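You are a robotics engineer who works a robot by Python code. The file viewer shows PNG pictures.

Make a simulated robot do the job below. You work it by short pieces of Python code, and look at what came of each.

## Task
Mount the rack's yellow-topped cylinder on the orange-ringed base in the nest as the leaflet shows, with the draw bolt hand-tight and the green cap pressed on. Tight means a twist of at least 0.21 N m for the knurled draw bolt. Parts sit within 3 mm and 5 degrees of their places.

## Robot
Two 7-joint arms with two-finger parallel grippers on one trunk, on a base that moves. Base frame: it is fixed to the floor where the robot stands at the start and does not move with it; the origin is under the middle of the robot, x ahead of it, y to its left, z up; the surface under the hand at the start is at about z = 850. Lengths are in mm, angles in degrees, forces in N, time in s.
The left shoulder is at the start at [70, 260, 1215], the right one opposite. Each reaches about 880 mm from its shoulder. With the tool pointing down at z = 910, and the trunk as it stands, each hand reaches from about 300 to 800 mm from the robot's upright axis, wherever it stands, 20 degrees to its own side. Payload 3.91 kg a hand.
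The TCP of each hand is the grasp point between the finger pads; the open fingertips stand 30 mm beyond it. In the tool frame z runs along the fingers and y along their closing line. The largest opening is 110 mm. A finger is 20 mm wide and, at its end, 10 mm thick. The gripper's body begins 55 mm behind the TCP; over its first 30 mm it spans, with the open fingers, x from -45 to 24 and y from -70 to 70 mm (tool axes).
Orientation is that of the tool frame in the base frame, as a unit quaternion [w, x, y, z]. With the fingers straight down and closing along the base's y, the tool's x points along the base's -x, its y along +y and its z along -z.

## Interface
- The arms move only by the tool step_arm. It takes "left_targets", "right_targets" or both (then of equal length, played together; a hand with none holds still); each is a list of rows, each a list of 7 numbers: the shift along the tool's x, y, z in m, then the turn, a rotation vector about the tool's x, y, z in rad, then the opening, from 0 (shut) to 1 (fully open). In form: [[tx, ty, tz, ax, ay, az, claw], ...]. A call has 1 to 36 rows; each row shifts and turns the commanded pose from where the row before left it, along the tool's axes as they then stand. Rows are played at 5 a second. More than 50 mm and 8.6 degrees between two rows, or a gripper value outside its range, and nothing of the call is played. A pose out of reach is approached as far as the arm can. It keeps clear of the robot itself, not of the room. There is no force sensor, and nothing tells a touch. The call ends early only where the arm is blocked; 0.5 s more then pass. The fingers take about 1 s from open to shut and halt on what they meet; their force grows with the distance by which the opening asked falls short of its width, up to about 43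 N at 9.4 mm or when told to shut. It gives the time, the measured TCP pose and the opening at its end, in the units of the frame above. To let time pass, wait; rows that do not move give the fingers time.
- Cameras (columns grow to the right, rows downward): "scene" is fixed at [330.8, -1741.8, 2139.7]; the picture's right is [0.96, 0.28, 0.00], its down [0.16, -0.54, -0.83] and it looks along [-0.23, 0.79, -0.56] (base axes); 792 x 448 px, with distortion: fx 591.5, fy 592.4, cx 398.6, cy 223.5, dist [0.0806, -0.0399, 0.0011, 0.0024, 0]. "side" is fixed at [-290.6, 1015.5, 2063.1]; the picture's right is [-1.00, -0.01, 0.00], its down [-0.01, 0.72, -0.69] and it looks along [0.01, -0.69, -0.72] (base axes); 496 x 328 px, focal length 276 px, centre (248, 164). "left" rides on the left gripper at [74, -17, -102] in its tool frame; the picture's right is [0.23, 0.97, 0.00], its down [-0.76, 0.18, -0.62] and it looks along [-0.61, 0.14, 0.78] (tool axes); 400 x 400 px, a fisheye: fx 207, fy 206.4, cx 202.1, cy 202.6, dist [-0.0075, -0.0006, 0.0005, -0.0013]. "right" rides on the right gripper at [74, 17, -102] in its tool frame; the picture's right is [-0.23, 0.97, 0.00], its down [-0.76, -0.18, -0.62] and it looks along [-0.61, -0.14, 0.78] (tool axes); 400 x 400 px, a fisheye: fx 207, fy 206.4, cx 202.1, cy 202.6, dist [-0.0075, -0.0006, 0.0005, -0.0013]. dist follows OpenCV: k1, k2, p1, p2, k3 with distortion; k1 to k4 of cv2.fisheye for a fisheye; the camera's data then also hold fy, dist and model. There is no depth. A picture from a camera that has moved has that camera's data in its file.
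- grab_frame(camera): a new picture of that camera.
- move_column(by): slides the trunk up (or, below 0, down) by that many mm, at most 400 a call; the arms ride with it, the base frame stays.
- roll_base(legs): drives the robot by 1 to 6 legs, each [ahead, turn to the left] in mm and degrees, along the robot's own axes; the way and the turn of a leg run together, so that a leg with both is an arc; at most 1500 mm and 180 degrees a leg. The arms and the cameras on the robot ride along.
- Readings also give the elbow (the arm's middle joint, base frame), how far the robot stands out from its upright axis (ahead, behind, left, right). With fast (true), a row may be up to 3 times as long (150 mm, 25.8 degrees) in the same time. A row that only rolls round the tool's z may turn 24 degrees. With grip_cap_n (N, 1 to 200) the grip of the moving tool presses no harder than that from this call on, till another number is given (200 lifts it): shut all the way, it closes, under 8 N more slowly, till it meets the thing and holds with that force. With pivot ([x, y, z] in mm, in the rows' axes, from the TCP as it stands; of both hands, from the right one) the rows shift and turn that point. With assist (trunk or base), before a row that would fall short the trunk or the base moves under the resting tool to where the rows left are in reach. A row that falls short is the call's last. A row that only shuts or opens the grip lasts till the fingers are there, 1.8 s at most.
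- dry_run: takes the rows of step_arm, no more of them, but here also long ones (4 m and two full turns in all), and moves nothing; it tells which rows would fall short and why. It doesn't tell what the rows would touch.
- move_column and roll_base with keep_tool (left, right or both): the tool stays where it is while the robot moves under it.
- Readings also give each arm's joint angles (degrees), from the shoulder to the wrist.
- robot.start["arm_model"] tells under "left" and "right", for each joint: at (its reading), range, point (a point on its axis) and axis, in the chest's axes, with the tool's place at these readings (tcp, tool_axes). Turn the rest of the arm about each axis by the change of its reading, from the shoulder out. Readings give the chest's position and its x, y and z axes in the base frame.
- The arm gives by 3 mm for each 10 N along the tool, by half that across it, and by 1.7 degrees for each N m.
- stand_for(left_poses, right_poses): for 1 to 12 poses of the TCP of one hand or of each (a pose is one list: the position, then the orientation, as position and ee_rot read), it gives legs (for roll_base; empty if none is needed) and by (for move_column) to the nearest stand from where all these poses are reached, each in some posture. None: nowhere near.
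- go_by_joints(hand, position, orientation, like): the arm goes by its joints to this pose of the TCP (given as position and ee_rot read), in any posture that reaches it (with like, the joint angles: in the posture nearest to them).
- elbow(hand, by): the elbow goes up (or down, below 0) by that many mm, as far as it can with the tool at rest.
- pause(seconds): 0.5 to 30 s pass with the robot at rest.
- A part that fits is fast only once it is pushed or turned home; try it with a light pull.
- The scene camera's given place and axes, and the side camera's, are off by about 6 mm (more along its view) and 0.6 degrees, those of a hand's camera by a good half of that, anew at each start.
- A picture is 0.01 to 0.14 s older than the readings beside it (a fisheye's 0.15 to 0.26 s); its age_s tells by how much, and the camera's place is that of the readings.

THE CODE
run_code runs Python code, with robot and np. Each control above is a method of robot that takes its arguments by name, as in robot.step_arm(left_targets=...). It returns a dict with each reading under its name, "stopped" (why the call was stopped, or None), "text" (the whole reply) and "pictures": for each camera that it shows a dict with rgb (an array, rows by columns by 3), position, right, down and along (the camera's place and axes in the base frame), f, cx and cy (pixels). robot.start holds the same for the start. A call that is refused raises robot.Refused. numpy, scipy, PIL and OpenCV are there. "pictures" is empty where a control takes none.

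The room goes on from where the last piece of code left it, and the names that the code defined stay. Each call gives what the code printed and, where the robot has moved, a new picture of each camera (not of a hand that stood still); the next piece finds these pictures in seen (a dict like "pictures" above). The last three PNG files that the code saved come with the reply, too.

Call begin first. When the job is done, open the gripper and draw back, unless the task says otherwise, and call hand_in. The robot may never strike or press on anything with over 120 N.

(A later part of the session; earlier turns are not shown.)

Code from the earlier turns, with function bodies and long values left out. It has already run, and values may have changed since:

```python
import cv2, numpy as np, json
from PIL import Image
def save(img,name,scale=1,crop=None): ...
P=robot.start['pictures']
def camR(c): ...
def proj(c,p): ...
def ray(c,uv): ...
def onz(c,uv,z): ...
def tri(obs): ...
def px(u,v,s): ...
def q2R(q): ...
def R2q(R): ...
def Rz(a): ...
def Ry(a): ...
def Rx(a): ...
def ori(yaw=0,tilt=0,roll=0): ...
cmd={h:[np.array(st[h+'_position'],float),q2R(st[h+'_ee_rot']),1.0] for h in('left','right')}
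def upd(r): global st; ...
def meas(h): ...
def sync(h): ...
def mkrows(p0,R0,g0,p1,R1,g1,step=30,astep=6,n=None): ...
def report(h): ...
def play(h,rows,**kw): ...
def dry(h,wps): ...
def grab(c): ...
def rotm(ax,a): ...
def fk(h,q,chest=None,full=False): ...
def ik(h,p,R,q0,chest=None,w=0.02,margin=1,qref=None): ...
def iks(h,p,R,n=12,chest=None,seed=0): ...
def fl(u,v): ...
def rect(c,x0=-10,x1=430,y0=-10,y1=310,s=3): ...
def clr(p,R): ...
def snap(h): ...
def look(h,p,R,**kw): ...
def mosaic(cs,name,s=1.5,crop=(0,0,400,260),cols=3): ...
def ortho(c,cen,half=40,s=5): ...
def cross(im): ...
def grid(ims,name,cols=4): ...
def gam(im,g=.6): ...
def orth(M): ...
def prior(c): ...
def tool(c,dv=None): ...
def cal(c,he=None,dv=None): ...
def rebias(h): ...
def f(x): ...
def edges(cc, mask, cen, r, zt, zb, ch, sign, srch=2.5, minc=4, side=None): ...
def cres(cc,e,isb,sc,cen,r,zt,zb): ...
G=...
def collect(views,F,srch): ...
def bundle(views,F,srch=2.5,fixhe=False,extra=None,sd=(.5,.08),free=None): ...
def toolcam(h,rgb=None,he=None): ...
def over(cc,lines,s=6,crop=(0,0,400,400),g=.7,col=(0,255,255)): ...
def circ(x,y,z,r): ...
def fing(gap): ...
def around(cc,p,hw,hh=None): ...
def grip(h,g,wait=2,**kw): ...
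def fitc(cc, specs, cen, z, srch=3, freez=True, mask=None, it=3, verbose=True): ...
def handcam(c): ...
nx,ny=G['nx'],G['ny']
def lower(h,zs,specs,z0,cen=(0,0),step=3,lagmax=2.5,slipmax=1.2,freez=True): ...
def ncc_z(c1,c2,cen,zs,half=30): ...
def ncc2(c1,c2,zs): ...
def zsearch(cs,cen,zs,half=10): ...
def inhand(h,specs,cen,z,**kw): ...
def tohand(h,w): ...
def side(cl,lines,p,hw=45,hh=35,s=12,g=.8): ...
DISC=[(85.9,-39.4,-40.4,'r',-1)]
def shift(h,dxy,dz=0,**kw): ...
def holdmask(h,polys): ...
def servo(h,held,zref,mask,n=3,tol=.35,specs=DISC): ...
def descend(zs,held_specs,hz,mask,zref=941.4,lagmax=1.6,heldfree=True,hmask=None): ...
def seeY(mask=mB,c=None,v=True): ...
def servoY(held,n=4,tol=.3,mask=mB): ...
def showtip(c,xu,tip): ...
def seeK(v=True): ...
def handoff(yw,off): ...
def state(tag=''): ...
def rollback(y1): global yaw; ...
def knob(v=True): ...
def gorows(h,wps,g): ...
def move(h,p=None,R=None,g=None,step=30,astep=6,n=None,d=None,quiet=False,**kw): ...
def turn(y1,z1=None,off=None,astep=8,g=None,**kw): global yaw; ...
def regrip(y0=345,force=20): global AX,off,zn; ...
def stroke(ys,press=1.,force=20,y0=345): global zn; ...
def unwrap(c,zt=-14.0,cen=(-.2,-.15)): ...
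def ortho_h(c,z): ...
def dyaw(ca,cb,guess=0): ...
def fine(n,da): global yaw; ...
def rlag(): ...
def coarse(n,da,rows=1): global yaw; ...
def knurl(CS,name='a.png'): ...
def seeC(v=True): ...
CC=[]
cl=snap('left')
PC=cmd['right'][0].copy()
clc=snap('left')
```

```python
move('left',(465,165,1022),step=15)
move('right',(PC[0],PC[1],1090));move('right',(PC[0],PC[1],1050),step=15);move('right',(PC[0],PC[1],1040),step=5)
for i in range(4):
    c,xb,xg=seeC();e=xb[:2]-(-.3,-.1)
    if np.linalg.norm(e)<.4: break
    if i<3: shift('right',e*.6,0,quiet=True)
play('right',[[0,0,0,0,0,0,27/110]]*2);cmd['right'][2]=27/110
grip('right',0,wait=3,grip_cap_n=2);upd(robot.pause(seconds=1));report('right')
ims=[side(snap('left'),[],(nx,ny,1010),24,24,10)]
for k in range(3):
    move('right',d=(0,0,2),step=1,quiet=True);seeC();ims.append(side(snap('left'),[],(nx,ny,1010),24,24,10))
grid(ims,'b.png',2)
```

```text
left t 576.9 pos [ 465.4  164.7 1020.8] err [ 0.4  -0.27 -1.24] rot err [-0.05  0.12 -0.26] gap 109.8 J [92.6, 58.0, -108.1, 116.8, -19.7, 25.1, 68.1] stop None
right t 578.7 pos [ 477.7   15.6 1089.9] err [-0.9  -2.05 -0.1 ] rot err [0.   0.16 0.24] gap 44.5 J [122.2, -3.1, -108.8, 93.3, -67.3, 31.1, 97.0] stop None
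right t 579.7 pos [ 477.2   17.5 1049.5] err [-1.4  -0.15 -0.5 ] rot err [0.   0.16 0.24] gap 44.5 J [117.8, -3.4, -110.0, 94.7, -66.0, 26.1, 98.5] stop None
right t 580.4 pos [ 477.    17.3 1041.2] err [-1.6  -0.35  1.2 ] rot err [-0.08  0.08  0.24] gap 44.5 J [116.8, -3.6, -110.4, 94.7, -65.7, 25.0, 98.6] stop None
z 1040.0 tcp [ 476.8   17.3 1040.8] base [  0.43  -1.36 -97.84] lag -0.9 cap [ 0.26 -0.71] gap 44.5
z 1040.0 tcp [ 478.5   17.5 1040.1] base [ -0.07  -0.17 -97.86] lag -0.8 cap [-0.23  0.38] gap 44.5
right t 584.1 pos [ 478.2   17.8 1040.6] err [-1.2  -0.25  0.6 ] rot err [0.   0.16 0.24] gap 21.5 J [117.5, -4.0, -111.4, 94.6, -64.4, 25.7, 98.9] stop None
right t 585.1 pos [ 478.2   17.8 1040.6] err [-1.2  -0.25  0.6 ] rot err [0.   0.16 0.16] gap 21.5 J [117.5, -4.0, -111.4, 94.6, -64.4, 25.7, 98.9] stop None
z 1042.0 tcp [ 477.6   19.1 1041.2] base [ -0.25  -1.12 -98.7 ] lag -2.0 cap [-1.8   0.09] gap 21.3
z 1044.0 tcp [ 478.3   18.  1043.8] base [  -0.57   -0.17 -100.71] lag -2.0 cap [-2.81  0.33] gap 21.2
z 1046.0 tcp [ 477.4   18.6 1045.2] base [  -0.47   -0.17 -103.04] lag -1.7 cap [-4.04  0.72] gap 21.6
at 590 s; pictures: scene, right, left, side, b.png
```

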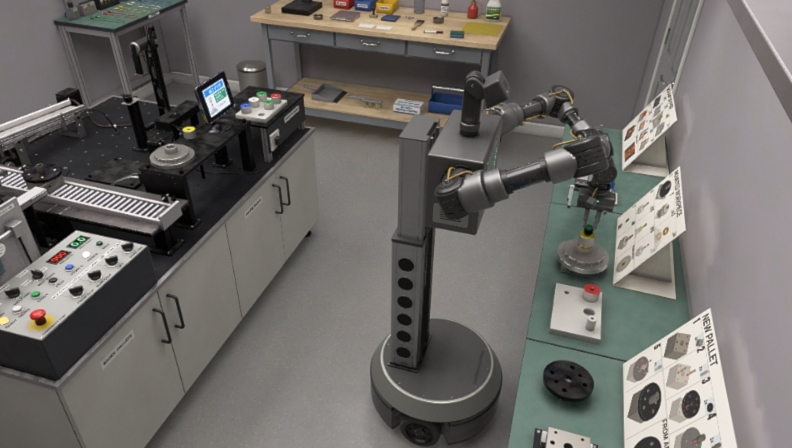

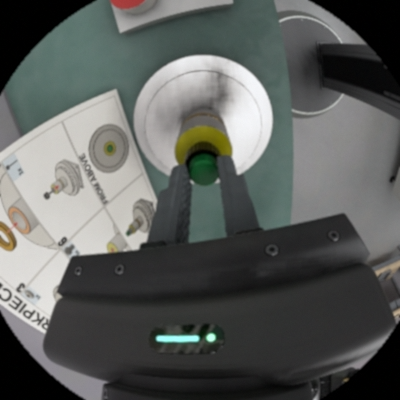

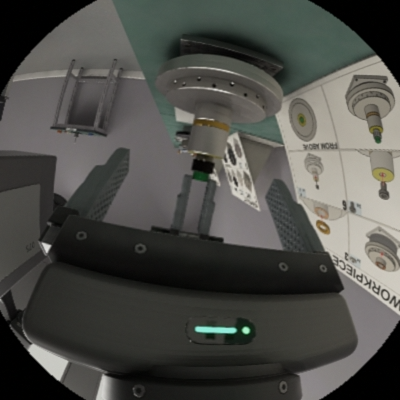

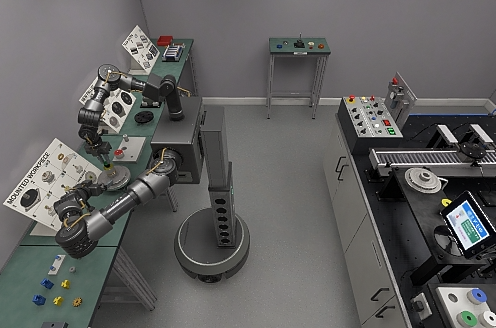

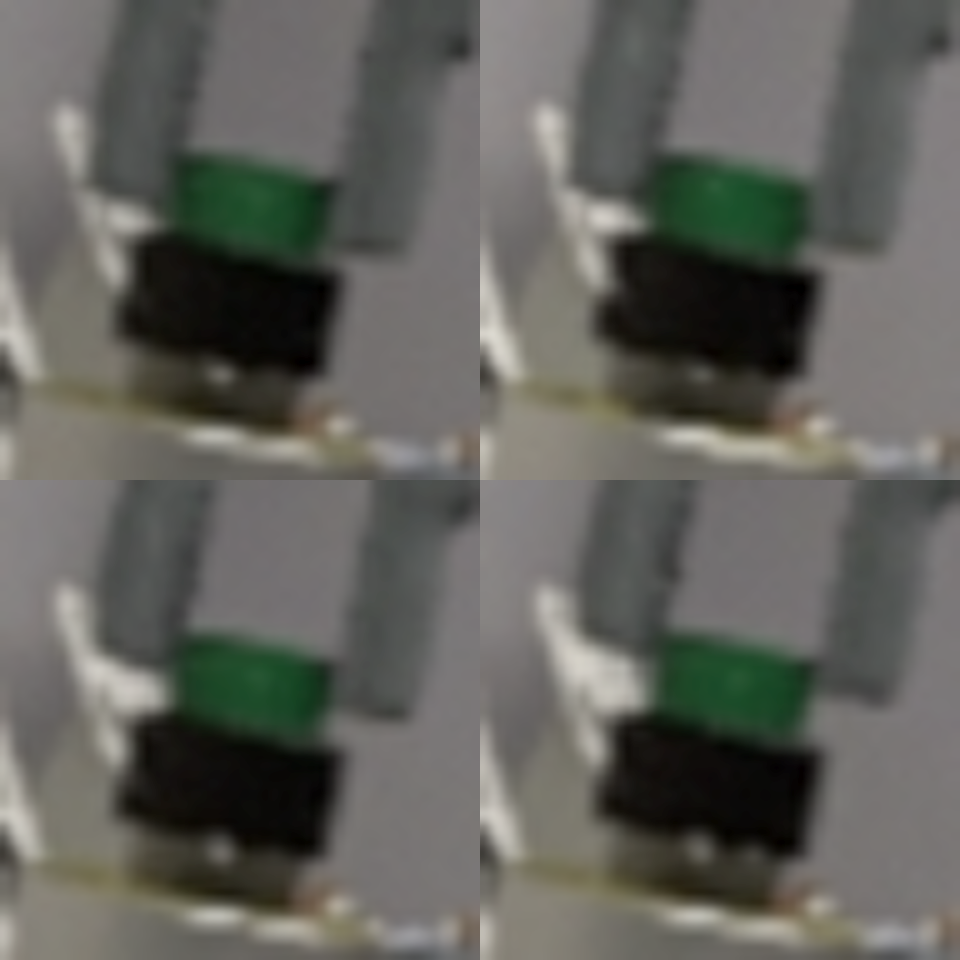

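```python
play('right',[[0,0,0,0,0,0,36/110]]*2,grip_cap_n=200);cmd['right'][2]=36/110
move('right',d=(0,0,14),step=5)
grip('right',0.,wait=2,grip_cap_n=15)
mS=holdmask('right',[[(100,260),(150,175),(175,150),(230,145),(260,150),(320,230)]])
for z in(1052,1049,1047,1045,1042,1039,1044,1050):
    p=cmd['right'][0].copy();p[2]=z;move('right',p,step=3,quiet=True);c=snap('right')
    xb=fitc(handcam(c),DISC,(0,0),max(941.3-z,-112) if z>1046 else -104.6,mask=mS,srch=4,verbose=False);print(z,c['tcp'],xb,'lag %.1f'%(941.3-z-xb[2]))
    if z==1039: a=side(snap('left'),[],(nx,ny,1010),24,24,12)
move('right',d=(0,0,25),step=10)
grip('right',1.,grip_cap_n=200)
b=side(snap('left'),[],(nx,ny,1010),24,24,12)
Image.fromarray(np.hstack([a,b])).save('b.png')
V4=[look('right',(PC[0],PC[1],1075),ori(90)),look('right',(PC[0],PC[1],1075),ori(170),astep=8),look('right',(PC[0],PC[1],1075),ori(25),astep=8)]
ims=[]
for k in V4:
    cc=cal(k);ims.append(over(cc,[circ(nx,ny,902.5,86),circ(nx,ny,984.5,24.4),circ(nx,ny,1006,14.3),circ(nx,ny,1016,10.3)],4,(132,50,272,200),g=.85))
grid(ims,'a.png',3)
```

```text
right t 592.2 pos [ 477.7   19.4 1060.7] err [-1.7   1.35  0.7 ] rot err [-0.08 -0.08  0.32] gap 36.4 J [119.4, -3.7, -110.2, 94.3, -65.6, 27.6, 98.4] stop None
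right t 594.8 pos [ 479.2   19.6 1060.2] err [-0.2   1.55  0.2 ] rot err [-0.16  0.    0.32] gap 0.0 J [119.3, -3.7, -110.2, 94.1, -65.7, 27.7, 98.2] stop None
1052 [ 477.5   18.7 1052.6] [  -0.56   -0.68 -110.3 ] lag -0.4
1049 [ 478.8   20.1 1050.1] [  -0.91   -0.33 -107.65] lag -0.1
1047 [ 478.8   20.2 1049.7] [  -1.07   -0.13 -107.32] lag 1.6
1045 [ 478.7   20.2 1049.7] [  -1.09    0.07 -107.3 ] lag 3.6
1042 [ 478.7   20.3 1049.6] [  -1.19    0.33 -107.21] lag 6.5
1039 [ 478.    19.3 1049.3] [  -1.29    0.64 -107.18] lag 9.5
1044 [ 478.    19.3 1049.4] [  -1.28    0.45 -107.28] lag 4.6
1050 [ 478.8   18.4 1049.8] [  -0.44    0.12 -107.49] lag -1.2
right t 605.3 pos [ 477.8   18.8 1074.7] err [-1.6   0.75 -0.3 ] rot err [0.   0.16 0.24] gap 0.0 J [120.5, -3.5, -109.0, 93.4, -67.2, 29.3, 97.4] stop None
right t 606.8 pos [ 478.3   18.6 1074.2] err [-1.1   0.55 -0.8 ] rot err [-0.08  0.08  0.24] gap 109.7 J [120.5, -3.5, -109.0, 93.3, -67.2, 29.3, 97.3] stop None
right t 607.7 pos [ 478.9   18.9 1075.2] err [0.3  1.25 0.2 ] rot err [-0.08  0.08  0.24] gap 109.7 J [120.5, -3.5, -108.9, 93.5, -67.2, 29.2, 97.4] stop None
right t 610.9 pos [ 477.9   17.3 1075.8] err [-0.7  -0.35  0.8 ] rot err [-0.11  0.01  0.48] gap 109.7 J [127.7, -6.0, -120.0, 95.9, -52.2, 33.9, 22.7] stop None
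right t 615.5 pos [ 477.9   17.9 1075.2] err [-0.7   0.25  0.2 ] rot err [-0.22 -0.05  0.18] gap 109.7 J [117.7, -2.9, -104.7, 92.5, -72.6, 27.0, 160.7] stop None
at 616 s; pictures: scene, right, side, b.png, a.png
```

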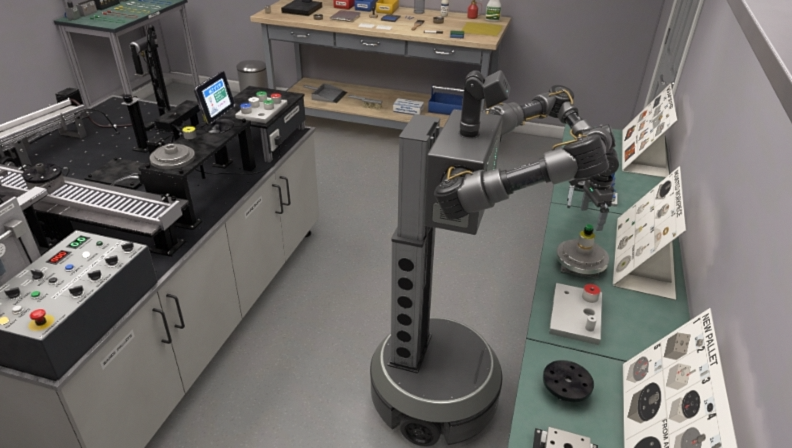

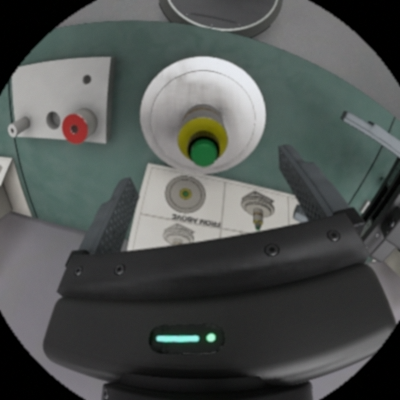

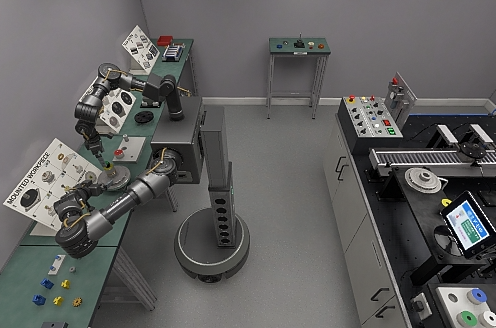

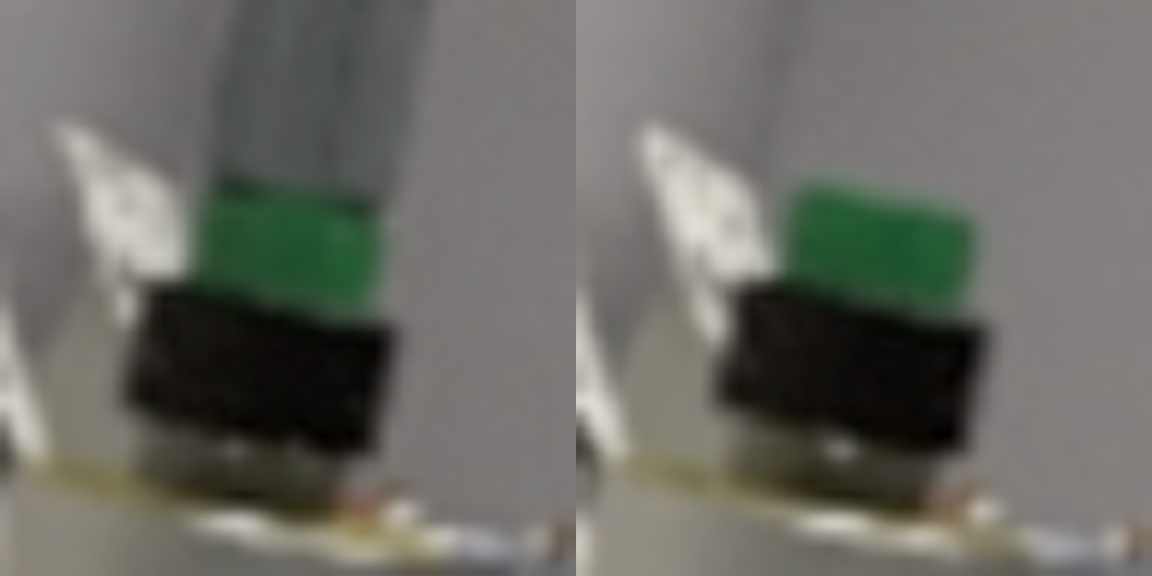

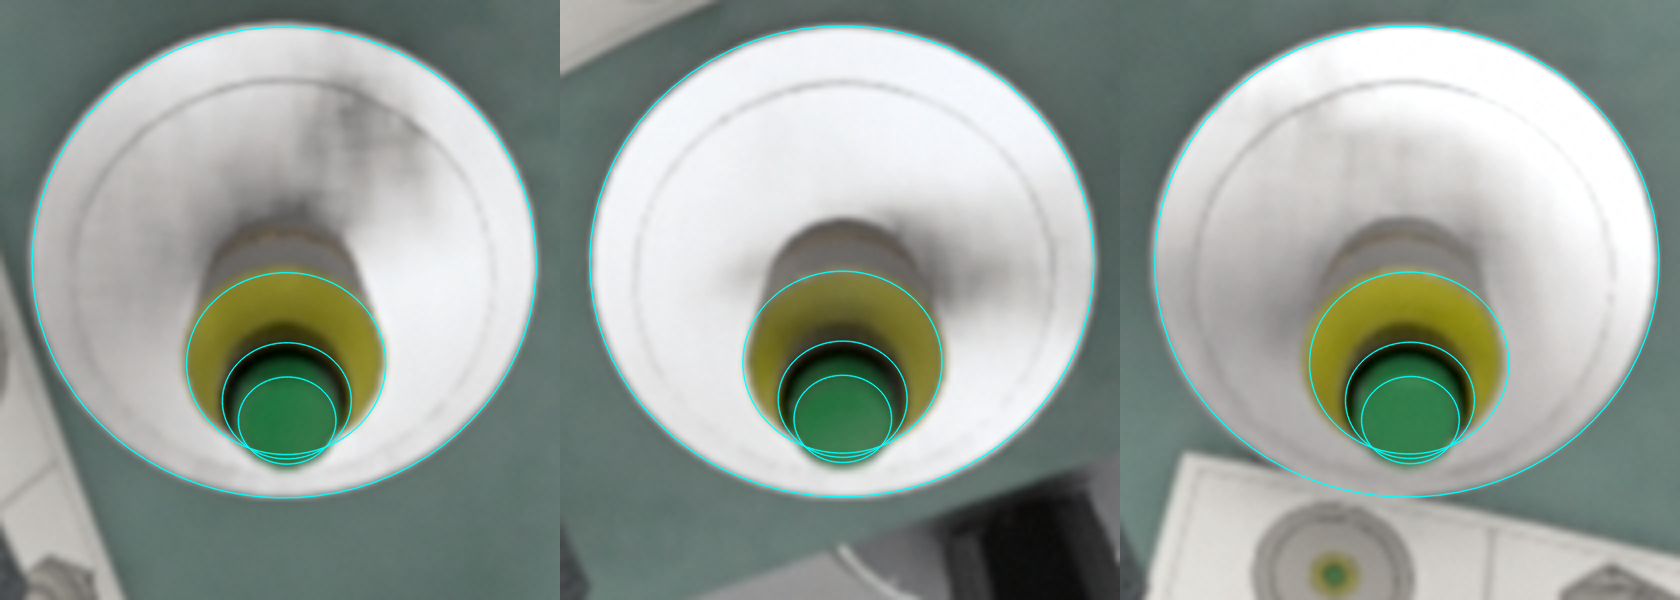

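```python
move('right',d=(0,0,50));move('right',(490,-270,1150),ori(30))
move('left',(465,230,1060),step=25);move('left',(470,290,1150),ori(-70))
upd(robot.pause(seconds=2))
c=snap('right');fitc(cal(c),[(24.3,0,None,'red',-1)],(G['rx'],G['ry']),909,freez=False);print('red was',G['rx'],G['ry'])
s=grab('scene')['rgb']
Image.fromarray(np.hstack([cv2.resize(k[190:350,530:690],None,fx=5,fy=5,interpolation=cv2.INTER_CUBIC) for k in(P['scene']['rgb'],s)])).save('a.png')
```

```text
right t 617.7 pos [ 474.5   19.4 1124.5] err [-4.1   1.75 -0.5 ] rot err [-0.14  0.09  0.54] gap 109.7 J [124.3, -3.1, -105.2, 91.1, -72.1, 33.9, 159.5] stop None
right t 620.3 pos [ 490.4 -269.9 1150.2] err [0.36 0.12 0.2 ] rot err [0.19 0.17 0.27] gap 109.7 J [135.4, 32.9, -121.6, 108.3, -74.3, 33.9, 129.2] stop None
left t 621.5 pos [ 466.8  229.7 1060.1] err [ 1.8  -0.26  0.11] rot err [-0.16  0.1  -0.15] gap 109.8 J [98.2, 66.1, -106.2, 114.9, -26.6, 35.9, 66.6] stop None
left t 624.2 pos [ 470.2  288.6 1149.9] err [ 0.17 -1.4  -0.11] rot err [-0.13 -0.19  0.04] gap 109.8 J [137.5, 36.7, -122.3, 113.0, -74.5, 33.2, 90.2] stop None
fit [ 514.86 -172.38  909.  ] n [56] mad 0.07 dr -0.10
red was 513.751550980707 -171.97649436750504
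at 627 s; pictures: scene, right, left, side, a.png
```

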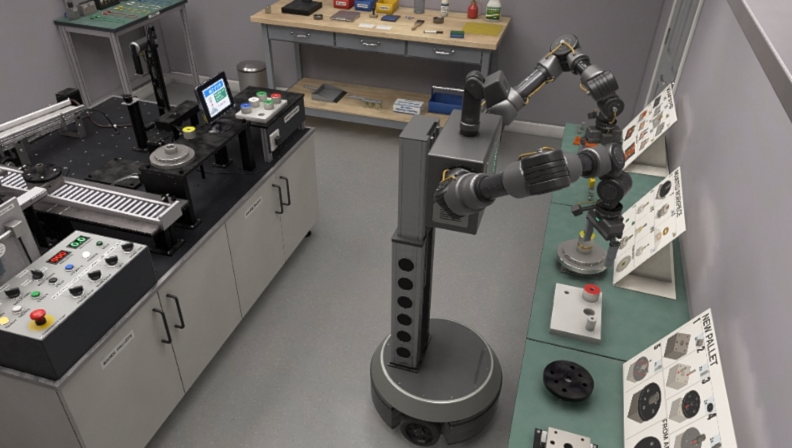

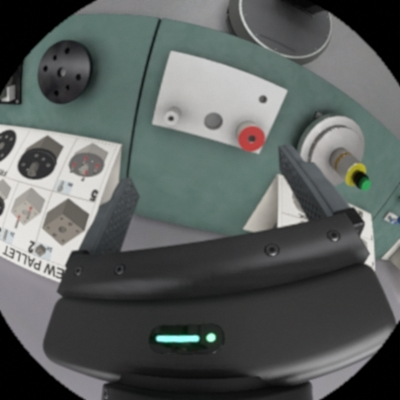

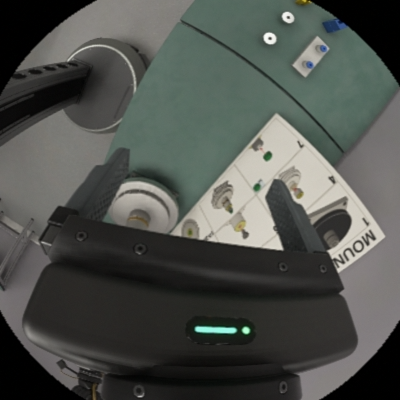

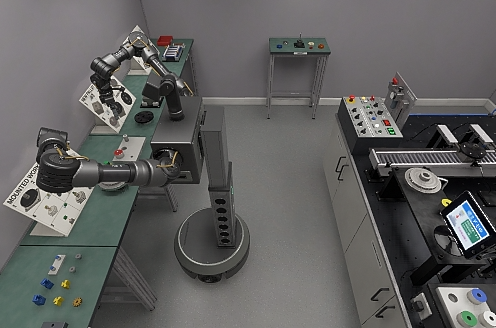

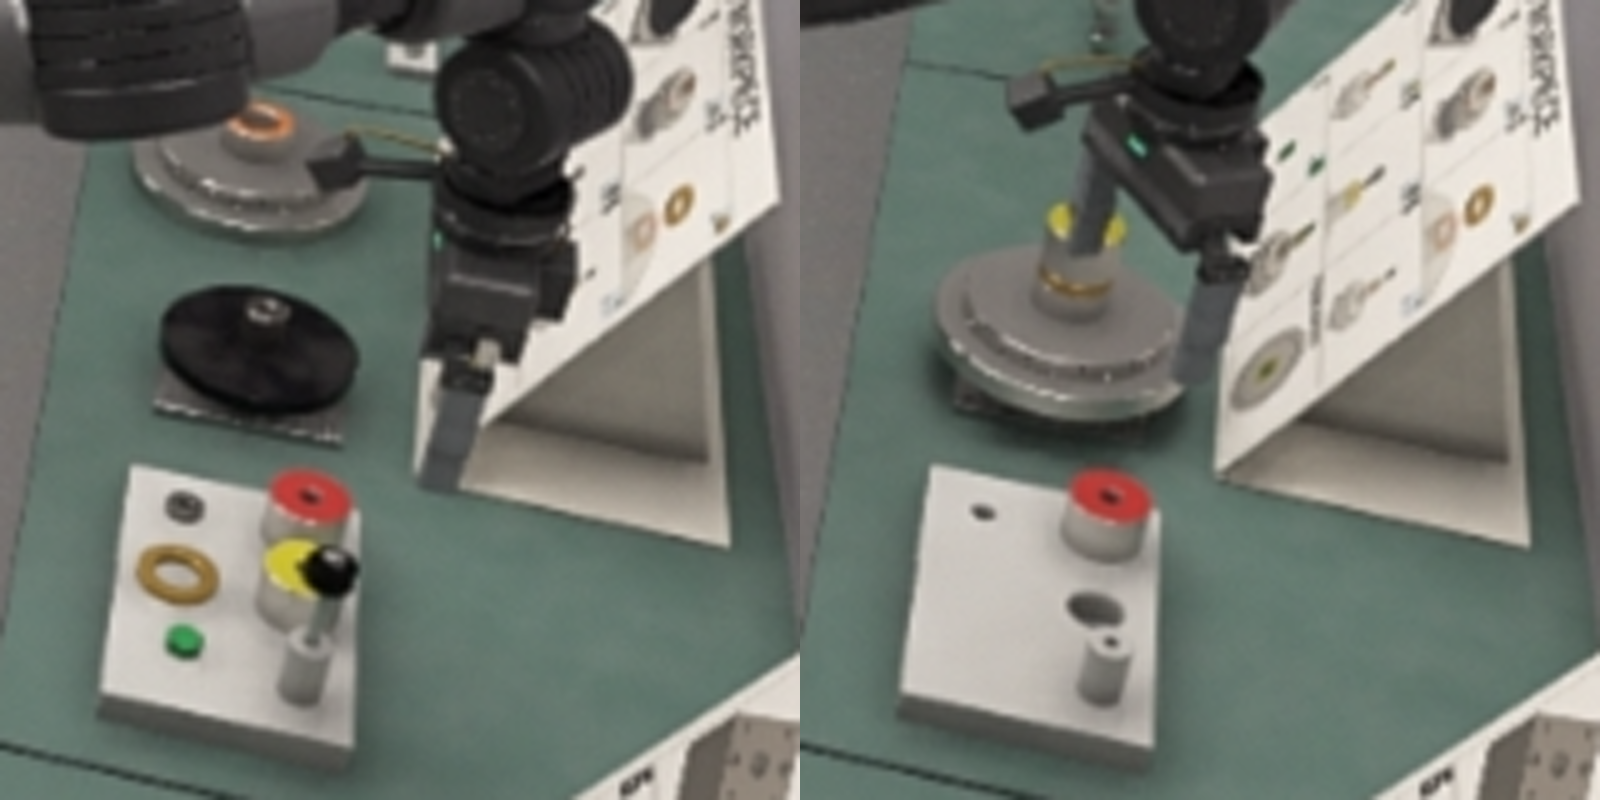

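Request:
hand_in()

```text
Handed in.
```

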